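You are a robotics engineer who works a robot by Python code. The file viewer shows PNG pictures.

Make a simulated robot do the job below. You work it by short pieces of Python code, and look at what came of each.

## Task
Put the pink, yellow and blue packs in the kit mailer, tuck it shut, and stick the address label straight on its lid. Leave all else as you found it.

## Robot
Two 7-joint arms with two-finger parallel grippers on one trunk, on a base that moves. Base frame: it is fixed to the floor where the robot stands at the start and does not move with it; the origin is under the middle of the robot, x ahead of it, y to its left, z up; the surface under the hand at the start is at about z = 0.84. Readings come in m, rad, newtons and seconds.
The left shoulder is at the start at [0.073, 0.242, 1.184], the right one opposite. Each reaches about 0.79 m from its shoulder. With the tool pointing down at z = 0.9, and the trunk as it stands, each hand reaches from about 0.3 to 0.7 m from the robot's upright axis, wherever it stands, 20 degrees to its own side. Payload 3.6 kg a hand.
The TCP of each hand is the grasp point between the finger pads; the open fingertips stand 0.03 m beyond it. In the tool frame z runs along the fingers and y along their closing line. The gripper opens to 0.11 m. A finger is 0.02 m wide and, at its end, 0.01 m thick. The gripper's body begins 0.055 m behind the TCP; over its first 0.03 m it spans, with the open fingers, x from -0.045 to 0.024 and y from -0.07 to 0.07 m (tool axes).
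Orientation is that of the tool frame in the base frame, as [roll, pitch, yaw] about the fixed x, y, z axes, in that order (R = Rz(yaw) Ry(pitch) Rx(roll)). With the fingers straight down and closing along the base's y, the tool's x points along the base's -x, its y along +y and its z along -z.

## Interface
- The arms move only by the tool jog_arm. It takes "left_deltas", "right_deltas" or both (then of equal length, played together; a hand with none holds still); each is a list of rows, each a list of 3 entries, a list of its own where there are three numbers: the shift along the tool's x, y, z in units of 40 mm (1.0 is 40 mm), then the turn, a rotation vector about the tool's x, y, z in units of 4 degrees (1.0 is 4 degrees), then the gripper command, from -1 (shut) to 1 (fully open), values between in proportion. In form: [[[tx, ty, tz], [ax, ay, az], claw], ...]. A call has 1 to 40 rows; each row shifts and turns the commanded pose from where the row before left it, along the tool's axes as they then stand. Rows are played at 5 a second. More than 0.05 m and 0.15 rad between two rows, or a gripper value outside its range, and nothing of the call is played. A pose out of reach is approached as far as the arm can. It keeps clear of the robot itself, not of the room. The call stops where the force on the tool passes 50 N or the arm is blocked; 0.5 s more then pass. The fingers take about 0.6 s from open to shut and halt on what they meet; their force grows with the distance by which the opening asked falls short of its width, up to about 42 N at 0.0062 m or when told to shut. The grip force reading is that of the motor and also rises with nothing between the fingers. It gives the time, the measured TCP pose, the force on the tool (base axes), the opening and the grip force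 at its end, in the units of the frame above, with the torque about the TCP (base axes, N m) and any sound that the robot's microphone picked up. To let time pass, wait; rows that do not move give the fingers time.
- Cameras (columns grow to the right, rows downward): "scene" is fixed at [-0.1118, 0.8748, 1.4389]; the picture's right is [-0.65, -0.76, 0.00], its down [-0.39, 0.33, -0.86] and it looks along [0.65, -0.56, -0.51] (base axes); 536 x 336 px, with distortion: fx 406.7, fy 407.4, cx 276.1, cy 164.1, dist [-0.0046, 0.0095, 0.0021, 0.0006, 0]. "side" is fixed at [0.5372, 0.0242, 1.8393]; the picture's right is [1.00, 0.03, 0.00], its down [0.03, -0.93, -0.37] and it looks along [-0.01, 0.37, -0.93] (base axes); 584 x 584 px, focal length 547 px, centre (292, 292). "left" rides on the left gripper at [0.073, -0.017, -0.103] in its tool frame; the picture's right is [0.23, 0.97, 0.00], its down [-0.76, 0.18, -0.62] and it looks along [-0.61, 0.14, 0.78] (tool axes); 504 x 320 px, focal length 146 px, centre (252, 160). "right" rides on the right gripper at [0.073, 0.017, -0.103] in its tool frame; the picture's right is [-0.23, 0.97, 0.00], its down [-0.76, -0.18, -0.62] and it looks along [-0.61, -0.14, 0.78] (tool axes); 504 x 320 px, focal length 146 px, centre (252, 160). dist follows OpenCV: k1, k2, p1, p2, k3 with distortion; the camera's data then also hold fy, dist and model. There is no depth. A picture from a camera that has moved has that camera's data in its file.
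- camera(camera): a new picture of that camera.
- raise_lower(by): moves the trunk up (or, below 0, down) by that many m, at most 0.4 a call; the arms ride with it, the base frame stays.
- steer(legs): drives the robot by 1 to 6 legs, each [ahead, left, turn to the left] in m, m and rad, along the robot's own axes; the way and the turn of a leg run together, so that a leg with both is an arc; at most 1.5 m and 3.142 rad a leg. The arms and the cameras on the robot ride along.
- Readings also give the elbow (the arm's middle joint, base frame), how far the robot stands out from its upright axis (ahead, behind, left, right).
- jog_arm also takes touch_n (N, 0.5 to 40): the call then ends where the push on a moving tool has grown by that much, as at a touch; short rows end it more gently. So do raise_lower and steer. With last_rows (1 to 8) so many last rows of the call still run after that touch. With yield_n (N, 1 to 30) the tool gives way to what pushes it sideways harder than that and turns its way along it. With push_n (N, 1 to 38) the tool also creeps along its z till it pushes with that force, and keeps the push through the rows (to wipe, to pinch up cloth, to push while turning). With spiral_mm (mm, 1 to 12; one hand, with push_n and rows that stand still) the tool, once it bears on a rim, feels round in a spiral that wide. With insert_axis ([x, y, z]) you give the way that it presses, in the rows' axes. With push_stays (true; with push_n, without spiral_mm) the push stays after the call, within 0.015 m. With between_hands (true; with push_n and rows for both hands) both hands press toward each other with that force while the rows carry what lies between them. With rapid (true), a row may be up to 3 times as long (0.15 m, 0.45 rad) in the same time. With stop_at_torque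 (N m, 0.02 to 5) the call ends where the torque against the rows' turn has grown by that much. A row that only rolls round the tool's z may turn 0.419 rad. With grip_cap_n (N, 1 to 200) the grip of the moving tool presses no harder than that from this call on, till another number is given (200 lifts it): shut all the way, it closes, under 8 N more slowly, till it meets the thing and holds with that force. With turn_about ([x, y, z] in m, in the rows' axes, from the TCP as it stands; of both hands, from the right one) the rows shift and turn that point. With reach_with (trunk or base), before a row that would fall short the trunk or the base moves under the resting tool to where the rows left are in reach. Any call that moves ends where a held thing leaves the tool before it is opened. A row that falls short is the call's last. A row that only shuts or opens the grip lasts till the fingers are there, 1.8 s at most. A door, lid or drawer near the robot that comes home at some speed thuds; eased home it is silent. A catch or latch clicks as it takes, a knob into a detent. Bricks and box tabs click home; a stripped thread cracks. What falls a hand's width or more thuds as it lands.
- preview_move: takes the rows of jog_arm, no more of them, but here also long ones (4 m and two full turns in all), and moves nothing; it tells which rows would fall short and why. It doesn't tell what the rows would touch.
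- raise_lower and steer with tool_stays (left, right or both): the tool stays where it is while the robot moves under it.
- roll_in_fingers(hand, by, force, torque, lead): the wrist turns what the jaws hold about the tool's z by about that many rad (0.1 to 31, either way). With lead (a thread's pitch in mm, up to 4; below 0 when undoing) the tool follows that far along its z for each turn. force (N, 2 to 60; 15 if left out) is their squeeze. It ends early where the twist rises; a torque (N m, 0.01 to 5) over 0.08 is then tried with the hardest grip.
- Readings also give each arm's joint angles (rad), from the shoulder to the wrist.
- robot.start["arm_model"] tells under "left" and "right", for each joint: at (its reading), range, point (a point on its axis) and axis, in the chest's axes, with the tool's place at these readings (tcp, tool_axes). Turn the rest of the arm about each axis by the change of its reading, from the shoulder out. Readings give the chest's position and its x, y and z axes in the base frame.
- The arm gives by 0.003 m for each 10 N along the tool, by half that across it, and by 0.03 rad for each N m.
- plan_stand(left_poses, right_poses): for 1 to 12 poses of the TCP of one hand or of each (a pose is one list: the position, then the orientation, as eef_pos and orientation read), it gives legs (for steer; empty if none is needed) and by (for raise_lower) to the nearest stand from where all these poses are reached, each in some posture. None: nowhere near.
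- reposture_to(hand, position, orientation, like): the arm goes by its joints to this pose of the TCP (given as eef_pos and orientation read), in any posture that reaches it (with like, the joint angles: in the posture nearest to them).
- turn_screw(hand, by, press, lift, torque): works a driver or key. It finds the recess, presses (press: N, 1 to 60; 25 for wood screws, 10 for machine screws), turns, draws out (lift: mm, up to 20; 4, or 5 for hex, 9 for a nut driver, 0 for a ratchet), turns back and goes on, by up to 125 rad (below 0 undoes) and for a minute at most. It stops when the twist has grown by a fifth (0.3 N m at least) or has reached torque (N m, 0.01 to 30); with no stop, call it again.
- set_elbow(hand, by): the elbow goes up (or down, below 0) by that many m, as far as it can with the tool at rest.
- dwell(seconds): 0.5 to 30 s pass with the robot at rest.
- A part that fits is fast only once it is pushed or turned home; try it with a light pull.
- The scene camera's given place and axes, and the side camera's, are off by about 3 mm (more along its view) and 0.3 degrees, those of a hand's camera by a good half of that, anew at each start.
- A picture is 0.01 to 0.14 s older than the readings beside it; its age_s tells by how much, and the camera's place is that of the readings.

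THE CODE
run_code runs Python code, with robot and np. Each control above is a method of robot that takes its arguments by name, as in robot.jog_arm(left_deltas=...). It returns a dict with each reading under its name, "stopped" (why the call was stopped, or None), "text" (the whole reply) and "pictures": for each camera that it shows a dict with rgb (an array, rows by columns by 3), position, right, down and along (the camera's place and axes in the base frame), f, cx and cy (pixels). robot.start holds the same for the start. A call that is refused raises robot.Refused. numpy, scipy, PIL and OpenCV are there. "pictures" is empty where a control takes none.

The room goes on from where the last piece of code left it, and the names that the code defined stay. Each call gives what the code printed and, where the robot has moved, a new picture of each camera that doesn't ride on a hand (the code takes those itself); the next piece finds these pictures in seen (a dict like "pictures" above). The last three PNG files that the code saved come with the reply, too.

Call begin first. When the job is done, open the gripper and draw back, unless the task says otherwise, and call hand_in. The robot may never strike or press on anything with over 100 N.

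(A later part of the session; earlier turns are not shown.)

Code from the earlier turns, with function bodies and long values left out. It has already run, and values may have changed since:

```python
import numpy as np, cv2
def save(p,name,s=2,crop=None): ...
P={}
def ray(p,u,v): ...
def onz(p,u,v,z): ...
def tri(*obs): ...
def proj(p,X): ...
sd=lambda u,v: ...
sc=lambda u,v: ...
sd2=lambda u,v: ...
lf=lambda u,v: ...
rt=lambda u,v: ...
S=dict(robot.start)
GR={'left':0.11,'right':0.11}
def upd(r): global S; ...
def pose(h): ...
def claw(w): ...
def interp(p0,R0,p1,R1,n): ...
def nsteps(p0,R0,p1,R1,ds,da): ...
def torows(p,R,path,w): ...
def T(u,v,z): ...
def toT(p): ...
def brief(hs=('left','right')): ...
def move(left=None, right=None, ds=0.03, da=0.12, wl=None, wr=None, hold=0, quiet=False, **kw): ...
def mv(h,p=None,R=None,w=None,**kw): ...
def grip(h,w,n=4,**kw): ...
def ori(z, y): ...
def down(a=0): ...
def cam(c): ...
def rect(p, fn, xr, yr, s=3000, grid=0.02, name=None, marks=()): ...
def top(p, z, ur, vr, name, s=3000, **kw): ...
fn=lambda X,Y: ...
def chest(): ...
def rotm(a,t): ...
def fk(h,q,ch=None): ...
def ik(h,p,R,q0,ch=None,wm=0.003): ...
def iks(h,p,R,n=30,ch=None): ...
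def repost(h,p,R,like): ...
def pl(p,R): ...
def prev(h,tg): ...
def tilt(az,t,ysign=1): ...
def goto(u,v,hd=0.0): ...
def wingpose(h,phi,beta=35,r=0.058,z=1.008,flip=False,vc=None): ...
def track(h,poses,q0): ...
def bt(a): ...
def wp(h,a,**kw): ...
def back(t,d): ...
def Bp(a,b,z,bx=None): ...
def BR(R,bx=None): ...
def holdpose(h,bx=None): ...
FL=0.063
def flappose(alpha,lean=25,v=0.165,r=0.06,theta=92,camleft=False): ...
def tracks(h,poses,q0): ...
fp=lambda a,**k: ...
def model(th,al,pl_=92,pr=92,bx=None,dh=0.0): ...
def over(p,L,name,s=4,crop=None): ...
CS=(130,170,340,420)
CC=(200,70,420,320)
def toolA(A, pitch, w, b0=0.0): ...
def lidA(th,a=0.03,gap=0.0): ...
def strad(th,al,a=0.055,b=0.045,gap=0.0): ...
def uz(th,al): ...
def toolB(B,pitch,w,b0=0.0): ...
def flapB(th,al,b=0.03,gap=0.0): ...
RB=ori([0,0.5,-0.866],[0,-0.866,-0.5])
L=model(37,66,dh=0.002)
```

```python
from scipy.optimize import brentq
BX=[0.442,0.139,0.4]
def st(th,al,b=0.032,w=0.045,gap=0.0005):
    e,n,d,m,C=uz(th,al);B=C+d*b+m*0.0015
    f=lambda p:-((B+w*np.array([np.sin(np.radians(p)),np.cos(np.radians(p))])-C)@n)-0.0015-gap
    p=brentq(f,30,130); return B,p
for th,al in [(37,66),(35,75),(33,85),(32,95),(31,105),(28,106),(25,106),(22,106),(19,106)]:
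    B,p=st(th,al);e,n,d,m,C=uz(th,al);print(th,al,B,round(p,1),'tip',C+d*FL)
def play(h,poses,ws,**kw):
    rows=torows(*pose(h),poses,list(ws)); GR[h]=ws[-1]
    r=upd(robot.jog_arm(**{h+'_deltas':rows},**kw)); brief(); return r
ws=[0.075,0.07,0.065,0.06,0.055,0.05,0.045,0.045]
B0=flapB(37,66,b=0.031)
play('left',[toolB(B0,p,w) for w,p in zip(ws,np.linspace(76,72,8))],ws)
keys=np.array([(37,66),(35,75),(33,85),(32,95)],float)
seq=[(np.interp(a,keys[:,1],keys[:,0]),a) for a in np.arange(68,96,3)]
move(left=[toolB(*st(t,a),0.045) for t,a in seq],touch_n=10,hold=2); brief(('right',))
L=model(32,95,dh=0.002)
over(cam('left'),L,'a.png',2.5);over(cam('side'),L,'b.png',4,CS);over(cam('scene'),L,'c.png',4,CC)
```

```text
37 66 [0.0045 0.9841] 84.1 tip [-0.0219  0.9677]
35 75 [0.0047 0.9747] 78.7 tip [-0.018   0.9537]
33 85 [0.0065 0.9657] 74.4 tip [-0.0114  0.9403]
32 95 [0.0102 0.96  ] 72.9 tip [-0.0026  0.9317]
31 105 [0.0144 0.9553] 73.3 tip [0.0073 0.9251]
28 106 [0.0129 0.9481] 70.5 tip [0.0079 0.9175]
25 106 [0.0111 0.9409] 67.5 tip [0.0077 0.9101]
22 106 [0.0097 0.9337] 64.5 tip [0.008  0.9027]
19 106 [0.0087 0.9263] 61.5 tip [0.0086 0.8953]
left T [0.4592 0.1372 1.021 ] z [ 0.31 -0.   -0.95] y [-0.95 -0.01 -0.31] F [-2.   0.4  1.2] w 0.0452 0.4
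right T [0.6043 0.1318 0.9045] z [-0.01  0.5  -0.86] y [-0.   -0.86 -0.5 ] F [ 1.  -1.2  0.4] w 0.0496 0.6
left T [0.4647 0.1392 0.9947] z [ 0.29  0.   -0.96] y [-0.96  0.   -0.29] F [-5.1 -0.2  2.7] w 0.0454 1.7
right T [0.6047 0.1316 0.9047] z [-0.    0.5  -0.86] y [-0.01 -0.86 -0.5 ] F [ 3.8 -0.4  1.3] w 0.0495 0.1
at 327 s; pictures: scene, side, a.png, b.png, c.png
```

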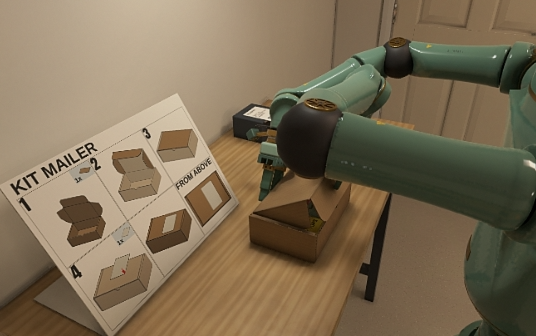

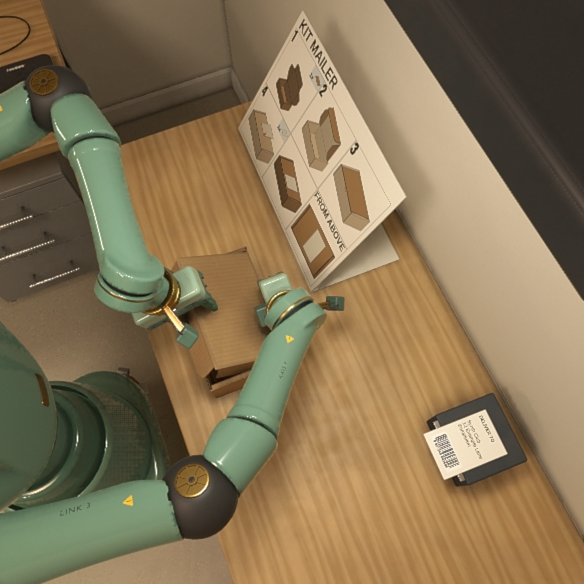

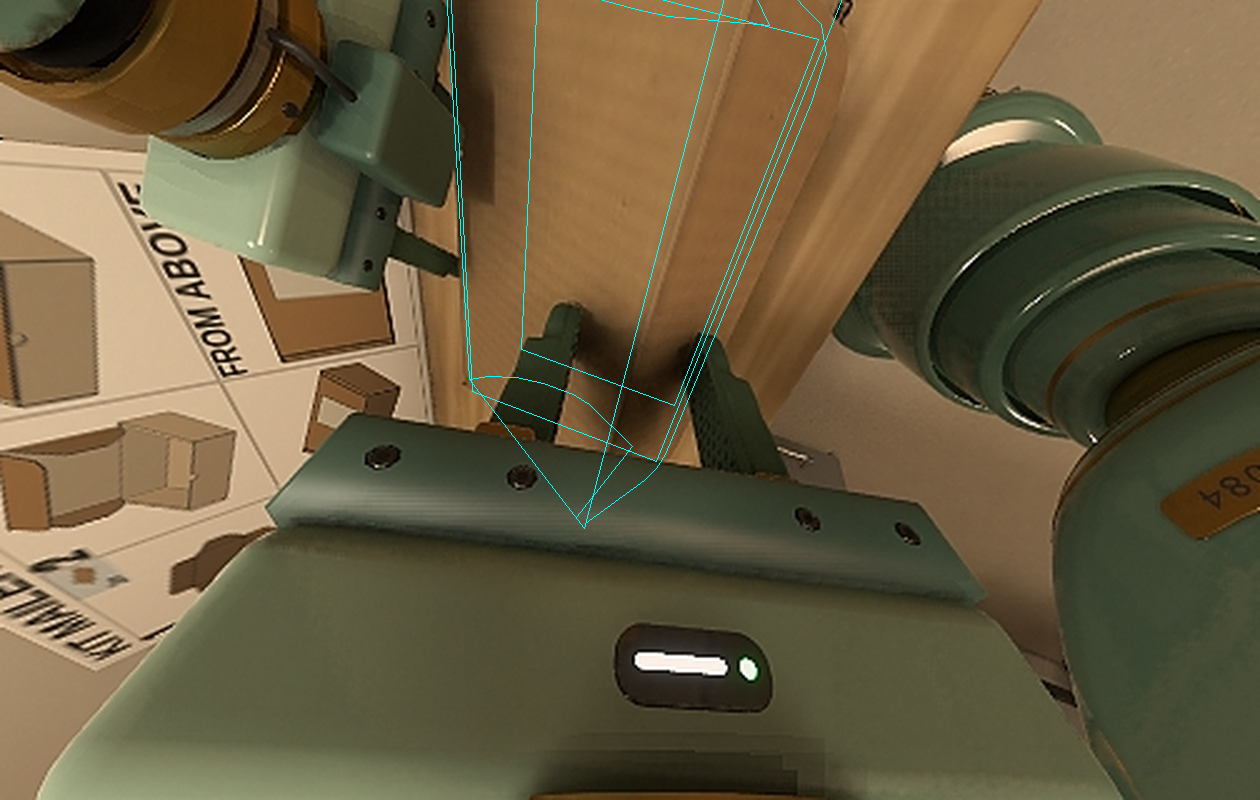

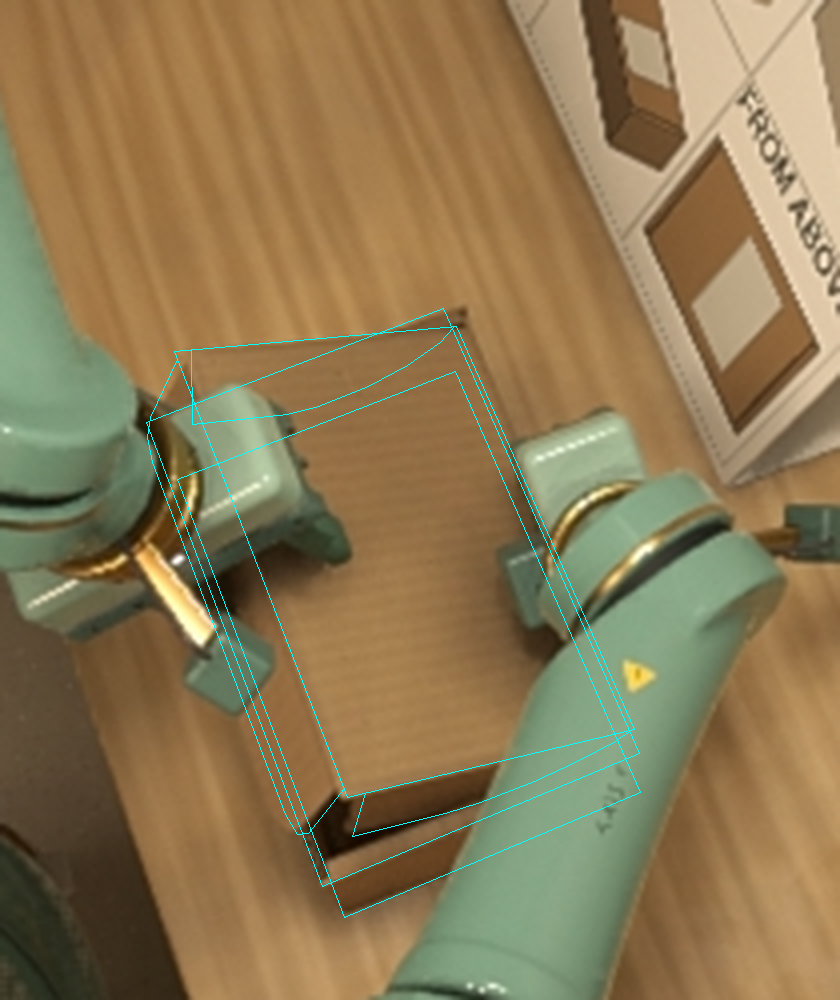

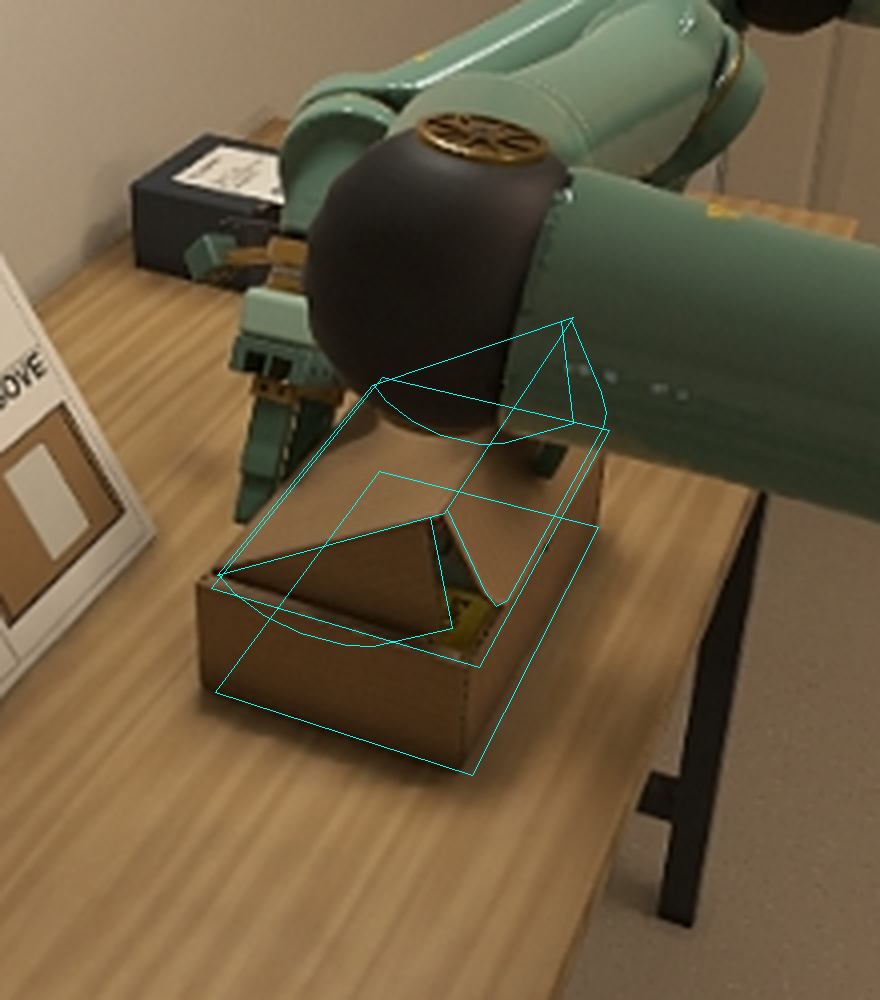

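```python
BX=[0.445,0.139,0.0]
seq=[(32,95),(31.5,97.5),(31,100),(30.5,102.5),(30,105),(29,105.5)]
move(left=[toolB(*st(t,a),0.045) for t,a in seq],touch_n=10,hold=2); brief(('right',))
L=model(29,105,dh=0.002)
save(cam('left'),'a.png',5,(200,0,400,200));save(cam('side'),'b.png',7,(150,300,290,420));save(cam('scene'),'c.png',8,(240,150,370,280))
print(toT(P['left']['position']))
```

```text
left T [0.4704 0.1398 0.9875] z [ 0.32  0.   -0.95] y [-0.95 -0.01 -0.32] F [-4.5 -0.7  2.2] w 0.0454 1.9
right T [0.6048 0.1317 0.9047] z [-0.    0.5  -0.86] y [-0.01 -0.86 -0.5 ] F [ 3.6 -0.5  0.5] w 0.0496 0.2
[0.4517 0.0678 1.091 ]
at 328 s; pictures: scene, side, a.png, b.png, c.png
```

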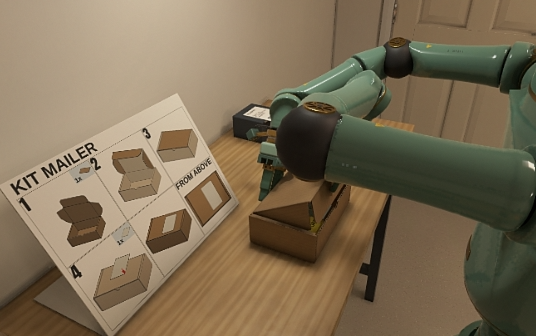

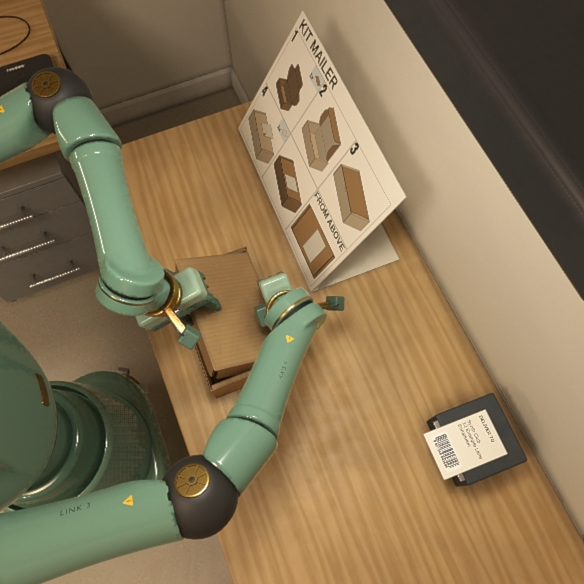

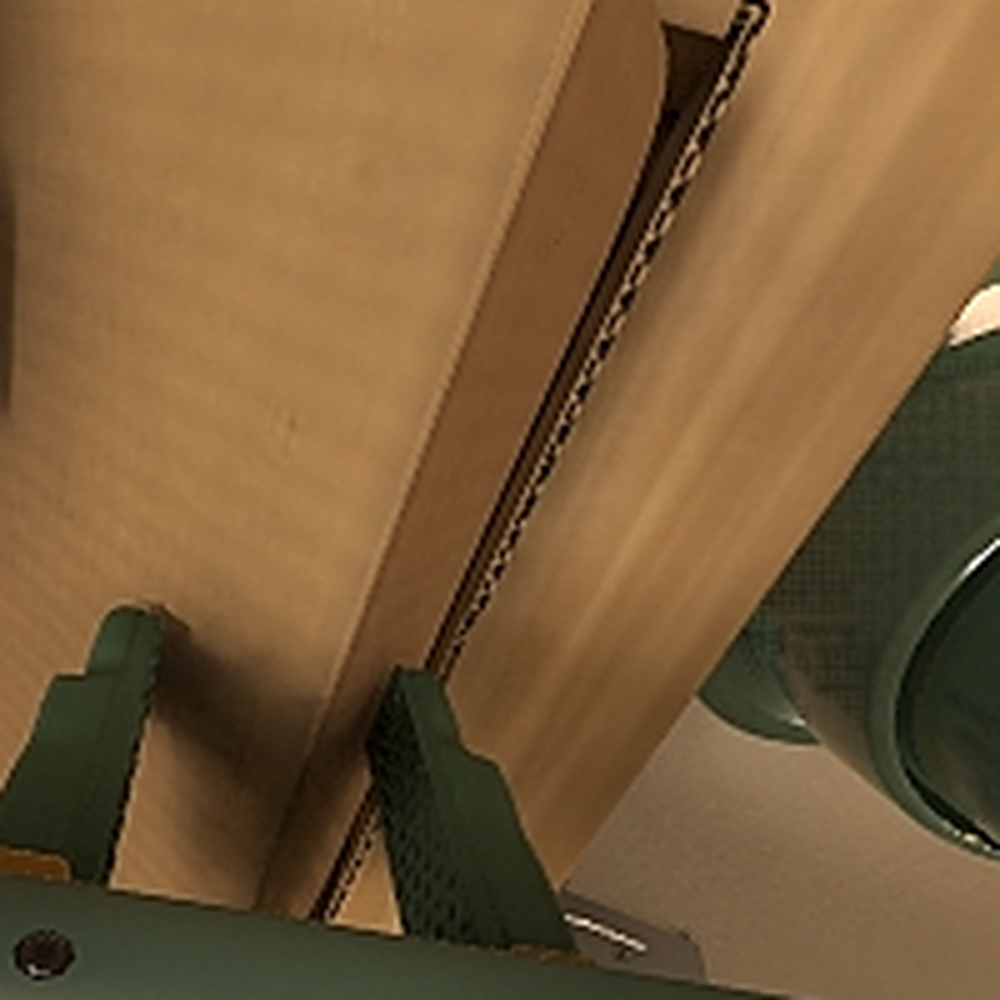

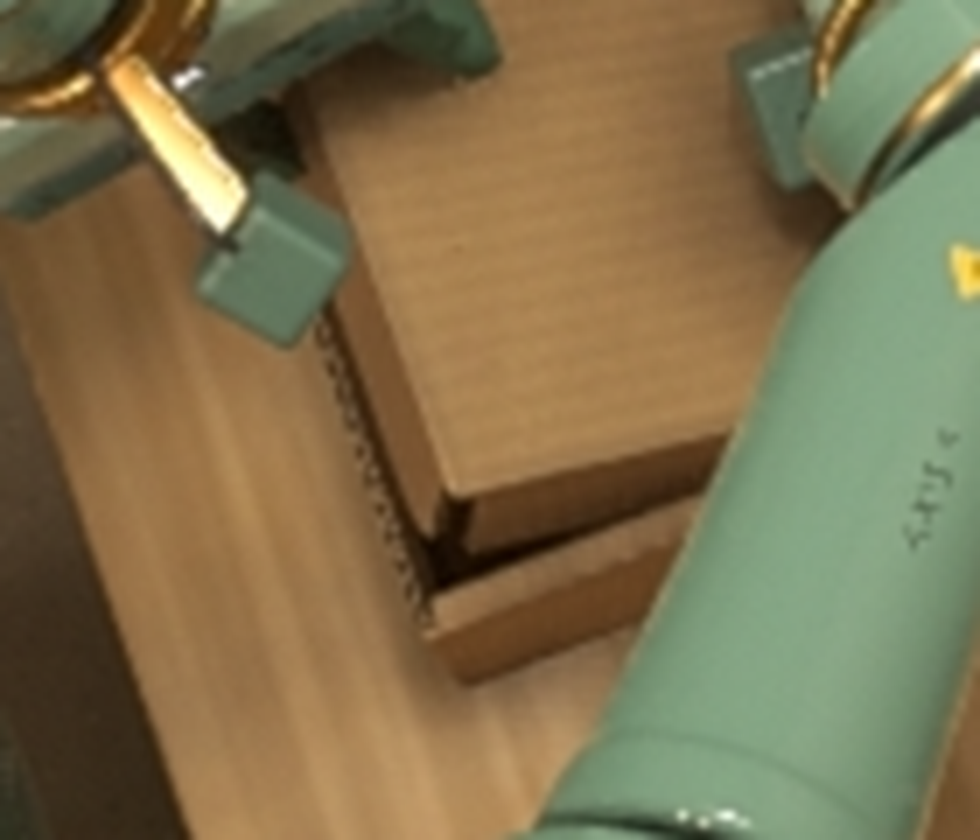

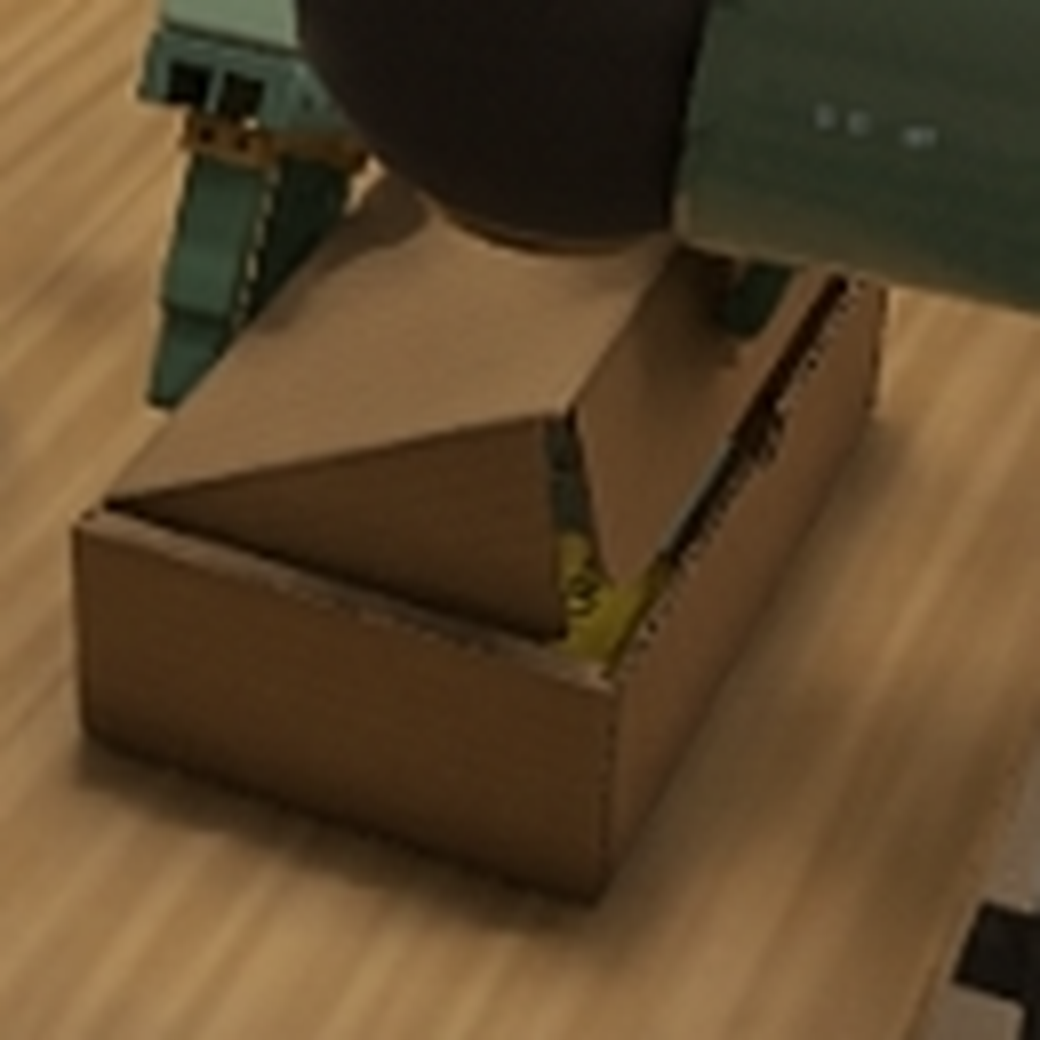

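```python
seq=[(28,105.5),(27,105.5),(26,105.5),(25,105.5),(24,105),(23,105),(22,104.5),(21,104),(20,103.5),(19,103)]
move(left=[toolB(*st(t,a),0.045) for t,a in seq],touch_n=6,hold=2); brief(('right',))
save(cam('left'),'a.png',5,(200,0,400,200));save(cam('scene'),'c.png',8,(240,150,370,280))
```

```text
left T [0.4587 0.139  0.9619] z [ 0.48  0.   -0.88] y [-0.88  0.01 -0.48] F [-3.9 -0.6  1.7] w 0.0457 1.8
right T [0.6048 0.1317 0.9048] z [-0.    0.5  -0.86] y [-0.   -0.86 -0.5 ] F [ 3.9 -0.9  0.4] w 0.0496 0.2
at 331 s; pictures: scene, side, a.png, c.png
```

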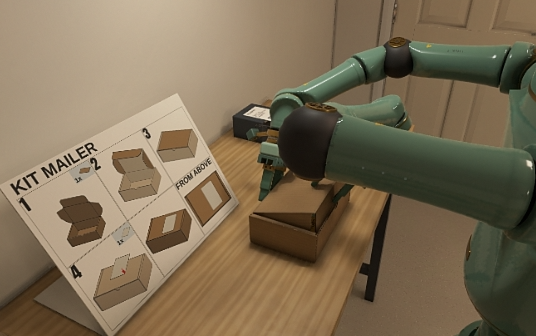

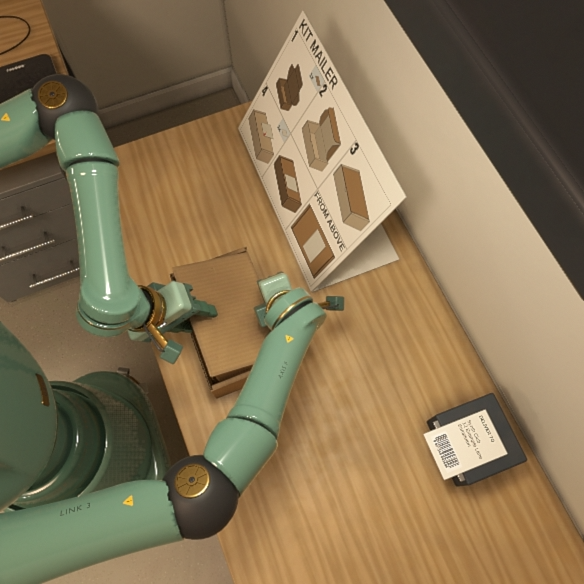

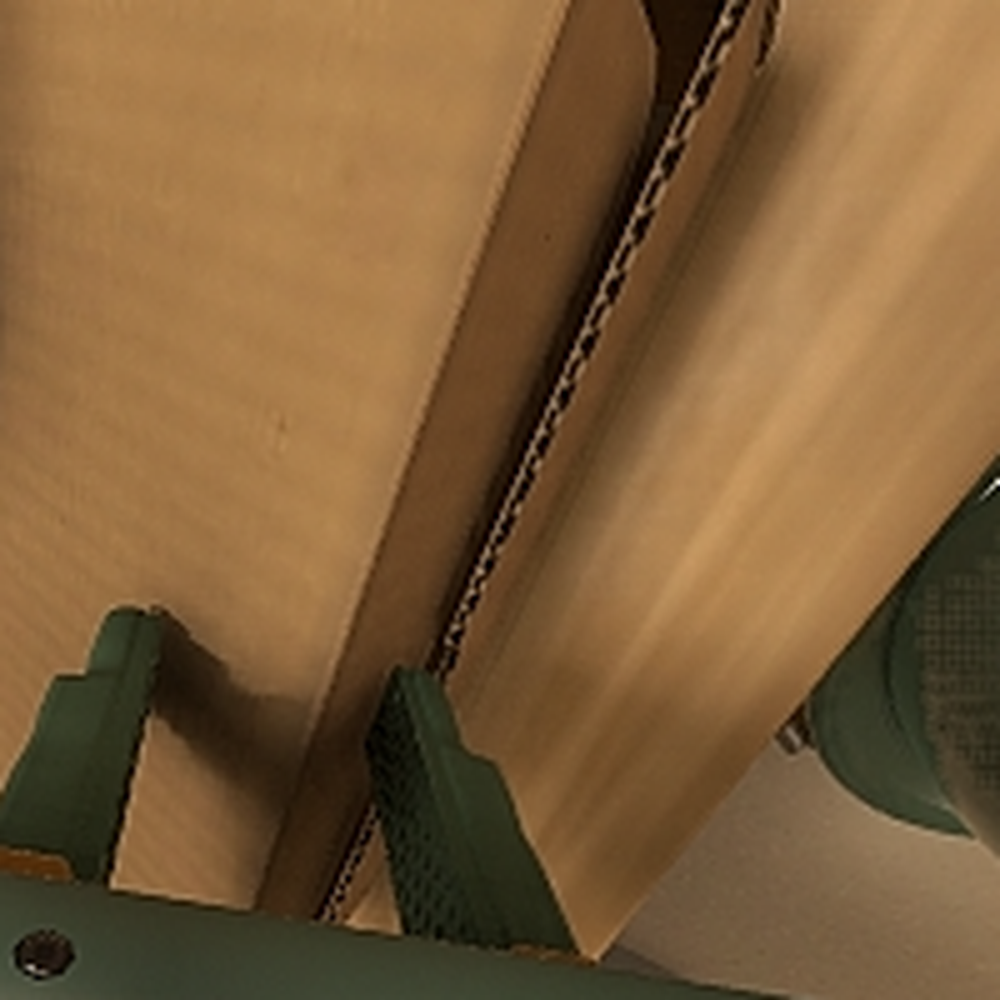

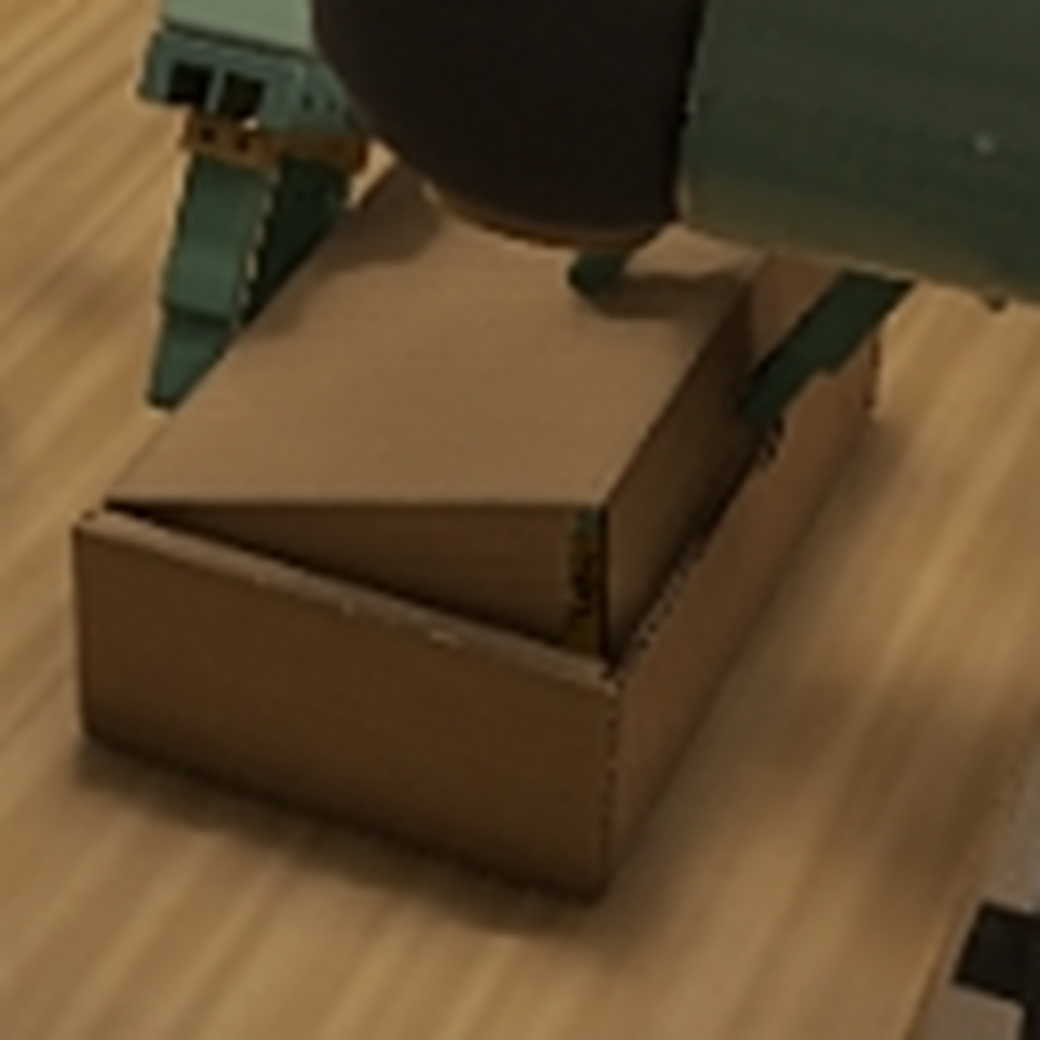

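```python
B,p=st(19,103);A=B+0.045*np.array([np.sin(np.radians(p)),np.cos(np.radians(p))]);print(A,p)
ws=[0.05,0.055,0.06,0.065,0.07,0.075,0.075]
play('left',[toolA(A,pp,w) for w,pp in zip(ws,np.linspace(p+6,88,7))],ws)
e,n,d,m,C=uz(19,103);aA=-(A-C)@e;print(aA)
move(left=[toolA(lidA(t,a=aA),88,0.075) for t in np.arange(18,3.9,-1)],touch_n=10,hold=2); brief(('right',))
save(cam('left'),'a.png',2.5);save(cam('scene'),'c.png',8,(240,150,370,280))
```

```text
[0.0464 0.9485] 60.85565592626583
left T [0.4514 0.1387 0.9768] z [ 0.04 -0.   -1.  ] y [-1.   -0.   -0.04] F [ 0.7 -0.2  1.1] w 0.075 0.6
right T [0.604  0.132  0.9041] z [-0.    0.5  -0.86] y [-0.01 -0.86 -0.5 ] F [0.3 0.5 0.1] w 0.0496 0.0
0.035763411940434586
left T [0.4478 0.1402 0.9496] z [ 0.03  0.   -1.  ] y [-1.   -0.   -0.03] F [-0.2  1.5  1.2] w 0.0746 0.2
right T [0.604  0.1321 0.9042] z [-0.    0.5  -0.86] y [-0.01 -0.86 -0.5 ] F [ 0.8  0.3 -0.3] w 0.0496 0.0
at 337 s; pictures: scene, side, a.png, c.png
```

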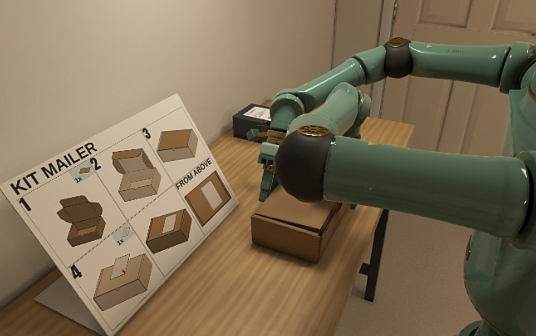

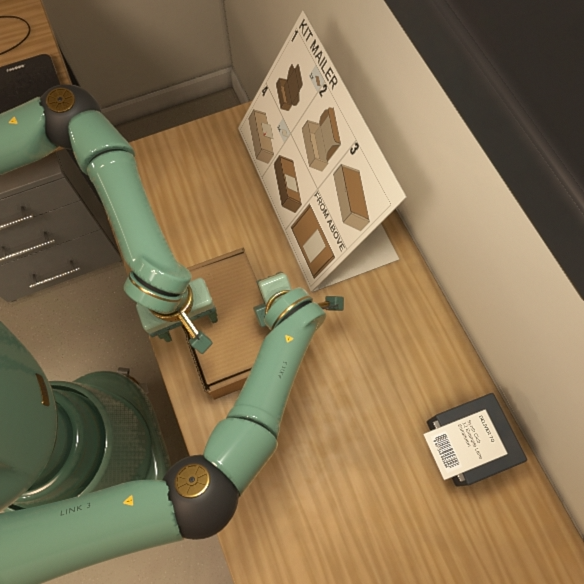

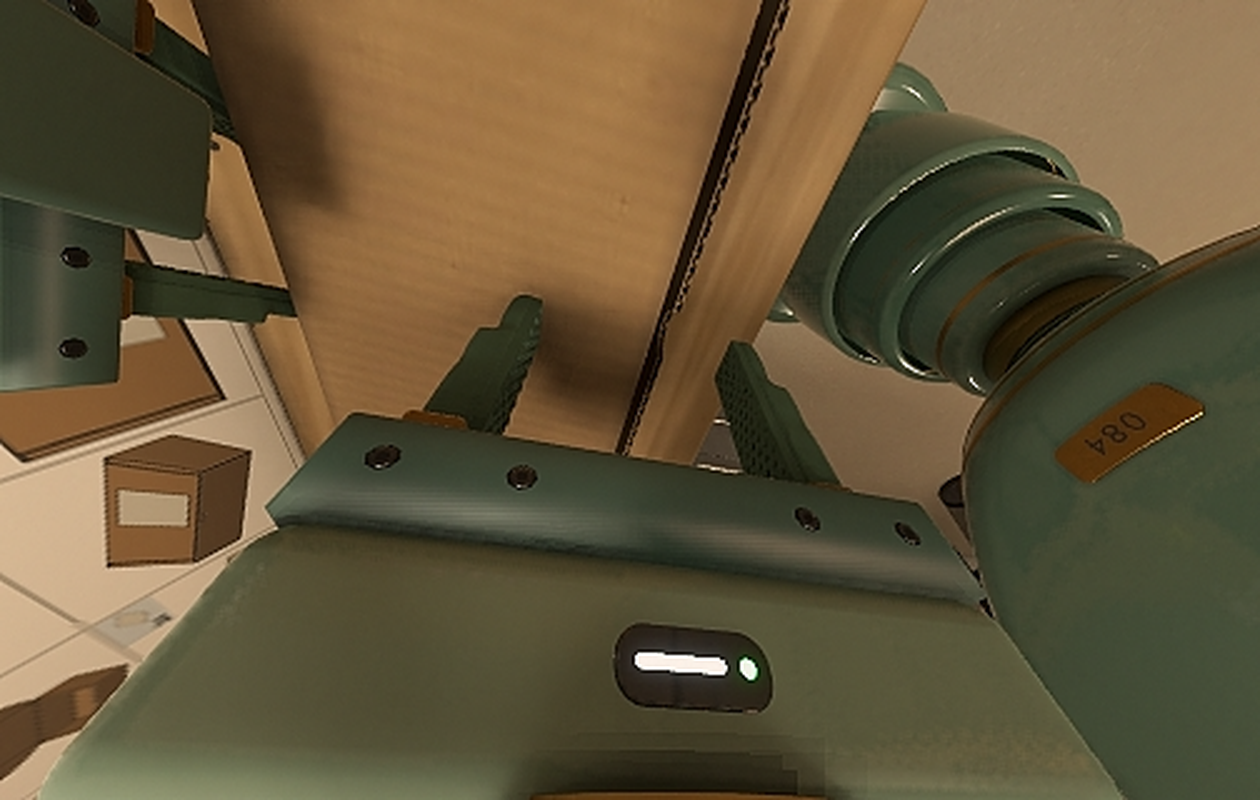

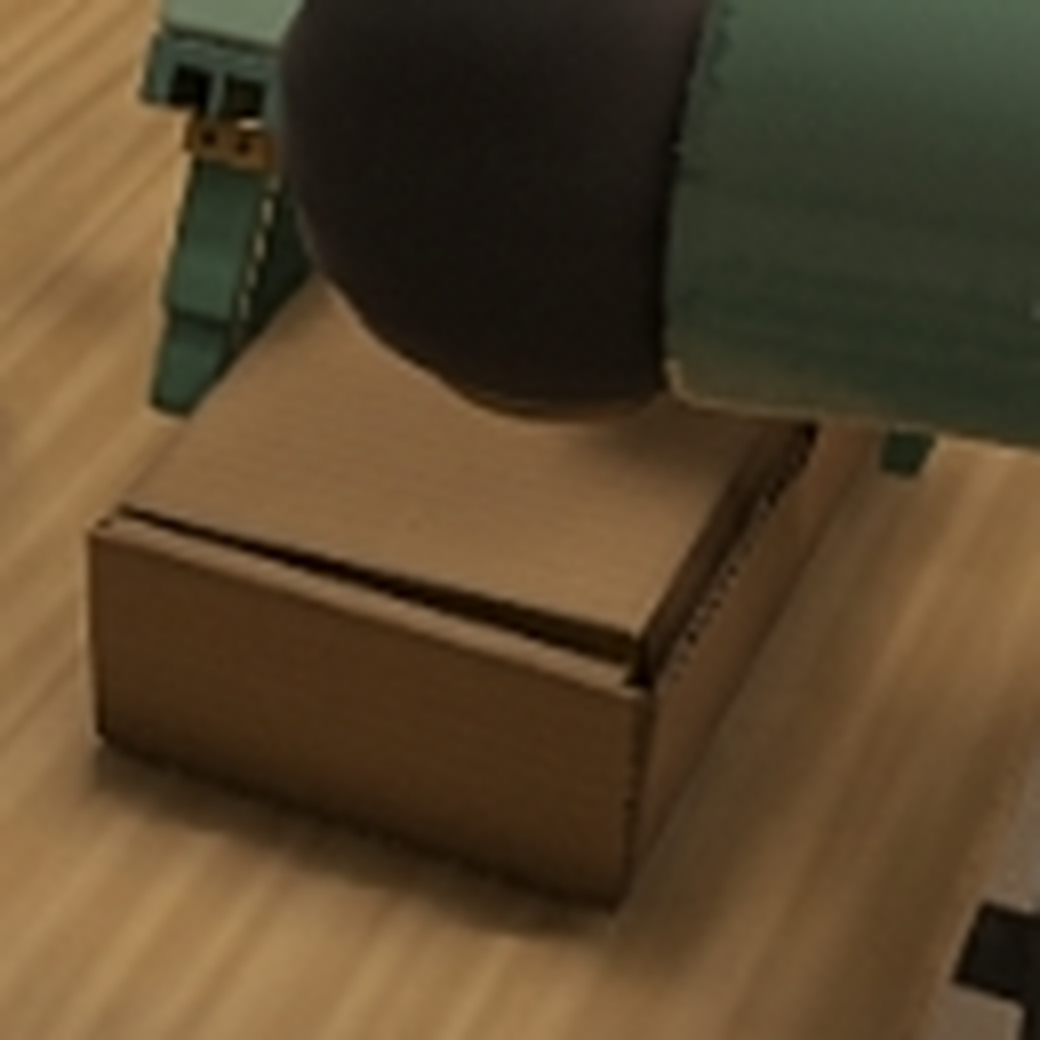

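```python
p,R=pose('left')
move(left=(p-[0,0,0.013],R),ds=0.001,touch_n=7); print(S['text'])
upd(robot.dwell(seconds=1)); brief()
save(cam('left'),'a.png',2.5);save(cam('scene'),'c.png',8,(240,150,370,280))
```

```text
left T [0.4471 0.1371 0.9385] z [ 0.04 -0.   -1.  ] y [-1.   -0.   -0.04] F [-0.8 -1.3  5.8] w 0.0745 0.0
time_s: 339.6
left_eef_pos: [0.35, 0.3102, 0.9385]
left_orientation: [-3.101, -0.002, -1.139]
left_force: [-0.2, -1.5, 5.8]
left_torque: [0.03, -0.18, -0.04]
left_grip_width: 0.0745
left_grasp_force: 0.0
left_joint angles: [1.712, 0.223, -1.719, 1.765, -2.173, 1.71, -0.536]
left_elbow: [0.1954, 0.5514, 1.1727]
right_eef_pos: [0.4933, 0.3694, 0.9028]
right_orientation: [-2.615, 0.006, 0.425]
right_force: [1.1, -0.5, 0.1]
right_torque: [0.0, 0.04, 0.0]
right_grip_width: 0.0496
right_grasp_force: 0.1
right_joint angles: [1.698, 0.239, -1.937, 1.11, -1.239, 1.018, 0.346]
right_elbow: [0.427, 0.0326, 1.1608]
left joints allow a turn about the tool's z of: [2.618, -4.014]
trunk travel left (down, up): [-0.296, 0.468]
robot x, y, heading: [-0.0386, 0.1371, 0.427]
stands out: [0.686, 0.303, 0.337, 0.366]
chest position: [0.0077, 0.1589, 1.1817]
chest axes: [[0.9004, 0.4078, -0.1516], [-0.4126, 0.9109, 0.0], [0.1381, 0.0626, 0.9884]]
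left T [0.4472 0.1372 0.9385] z [ 0.04 -0.   -1.  ] y [-1.   -0.   -0.04] F [-1.2 -2.   6.1] w 0.0745 0.0
right T [0.602  0.1315 0.9029] z [-0.    0.5  -0.86] y [-0.01 -0.86 -0.5 ] F [-0.5 -0.3 -0.4] w 0.0496 0.0
at 341 s; pictures: scene, side, a.png, c.png
```

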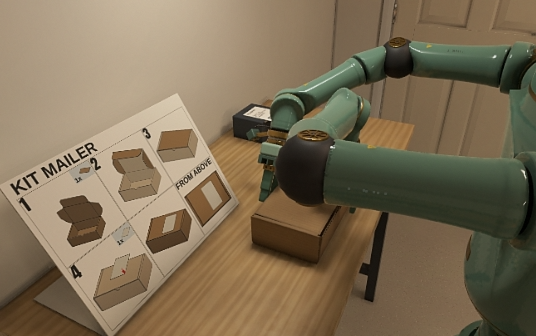

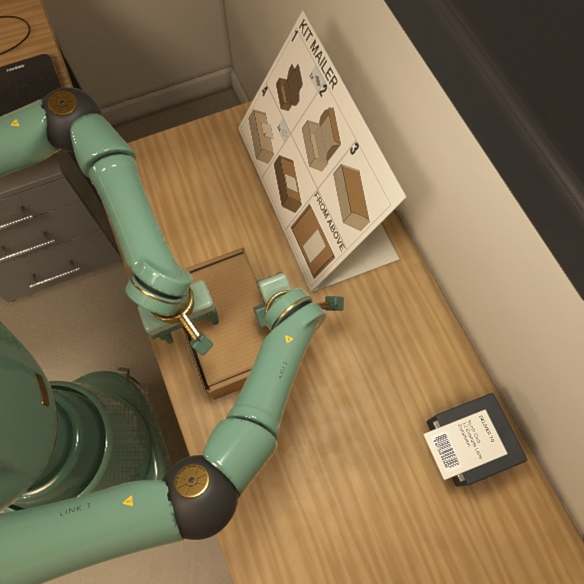

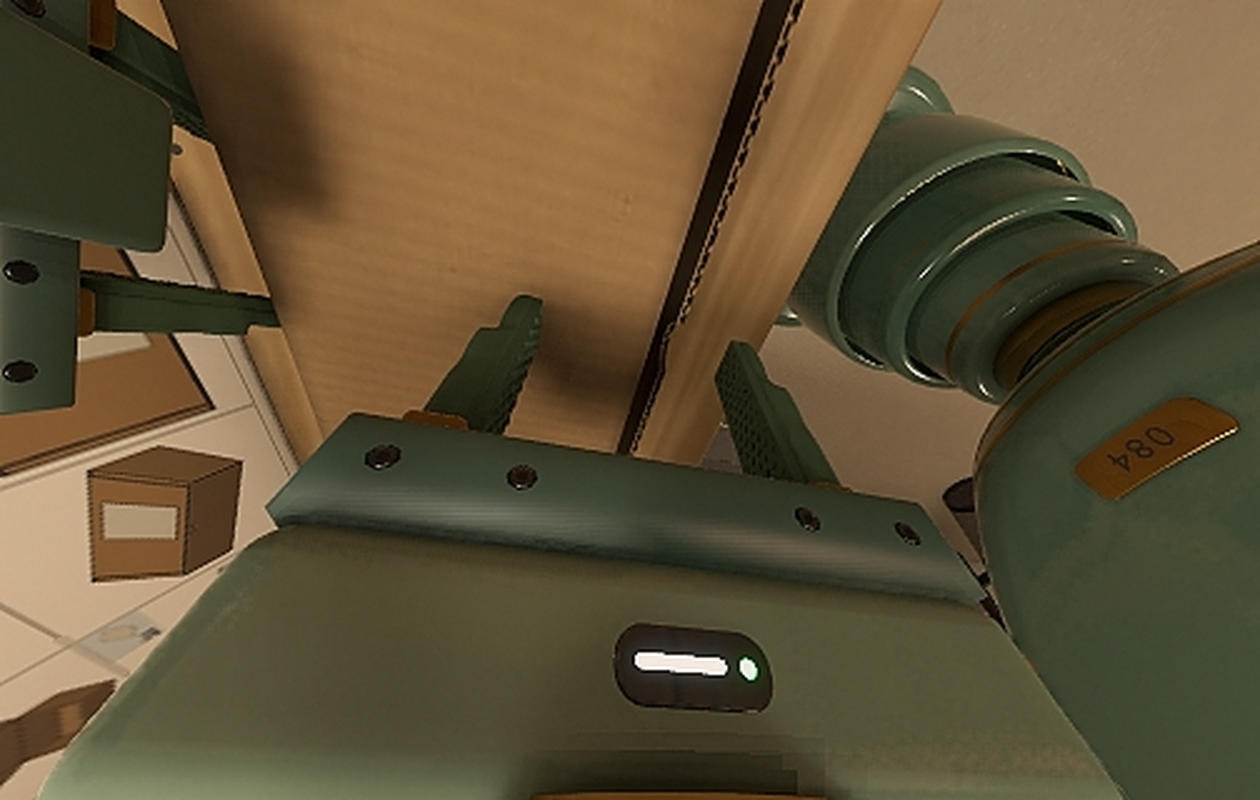

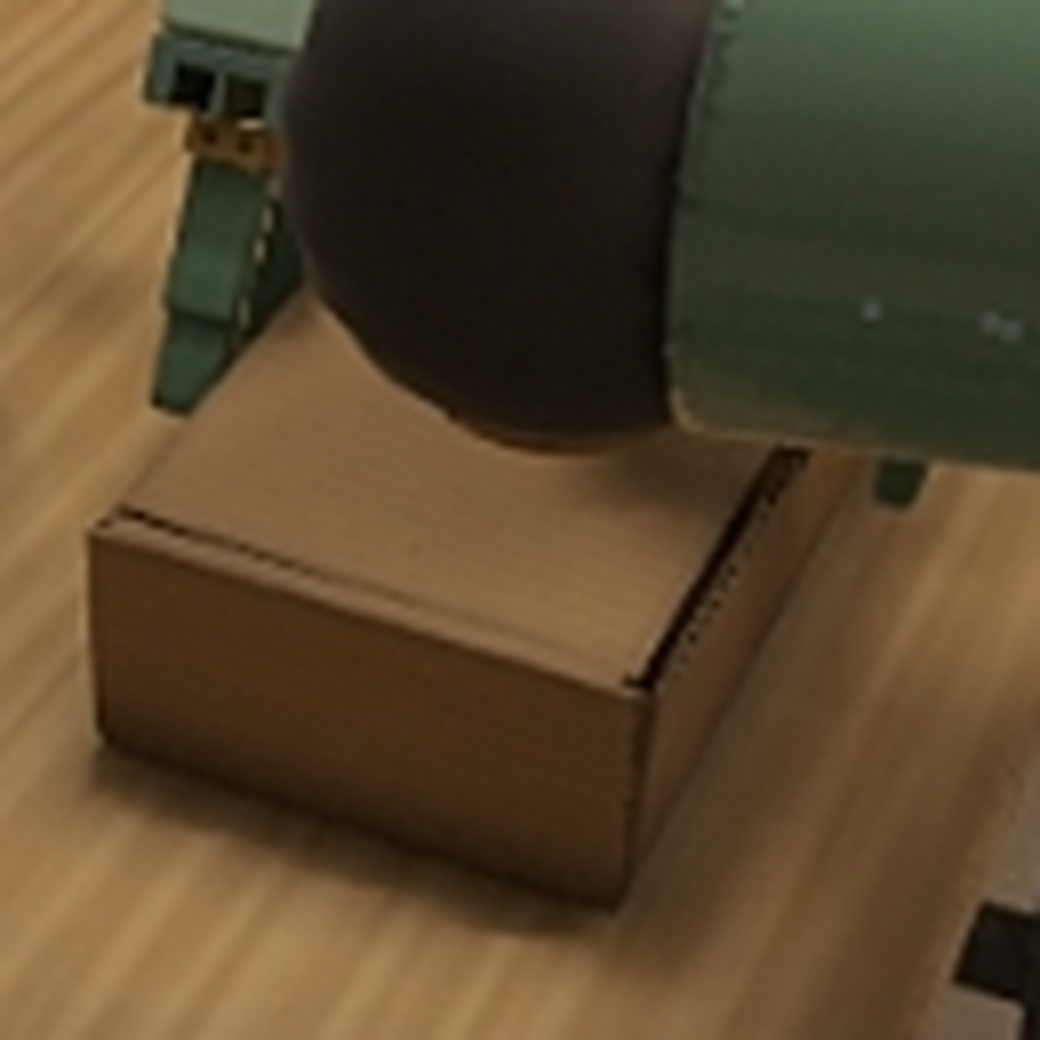

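```python
p,R=pose('left')
move(left=(p+[0,0,0.02],R),ds=0.002,hold=3)
save(cam('scene'),'b.png',8,(240,150,370,280))
move(left=(p+[0,0,0.06],R),ds=0.004,hold=3)
upd(robot.dwell(seconds=5))
save(cam('left'),'a.png',2.5);save(cam('scene'),'c.png',8,(240,150,370,280))
```

```text
left T [0.448  0.14   0.9551] z [ 0.03 -0.   -1.  ] y [-1.   -0.01 -0.03] F [ 0.1 -0.3 -0.2] w 0.0746 0.0
left T [0.4481 0.1354 0.9986] z [ 0.04 -0.   -1.  ] y [-1.   -0.   -0.04] F [ 0.5  0.6 -0.5] w 0.0746 0.2
at 351 s; pictures: scene, side, b.png, a.png, c.png
```

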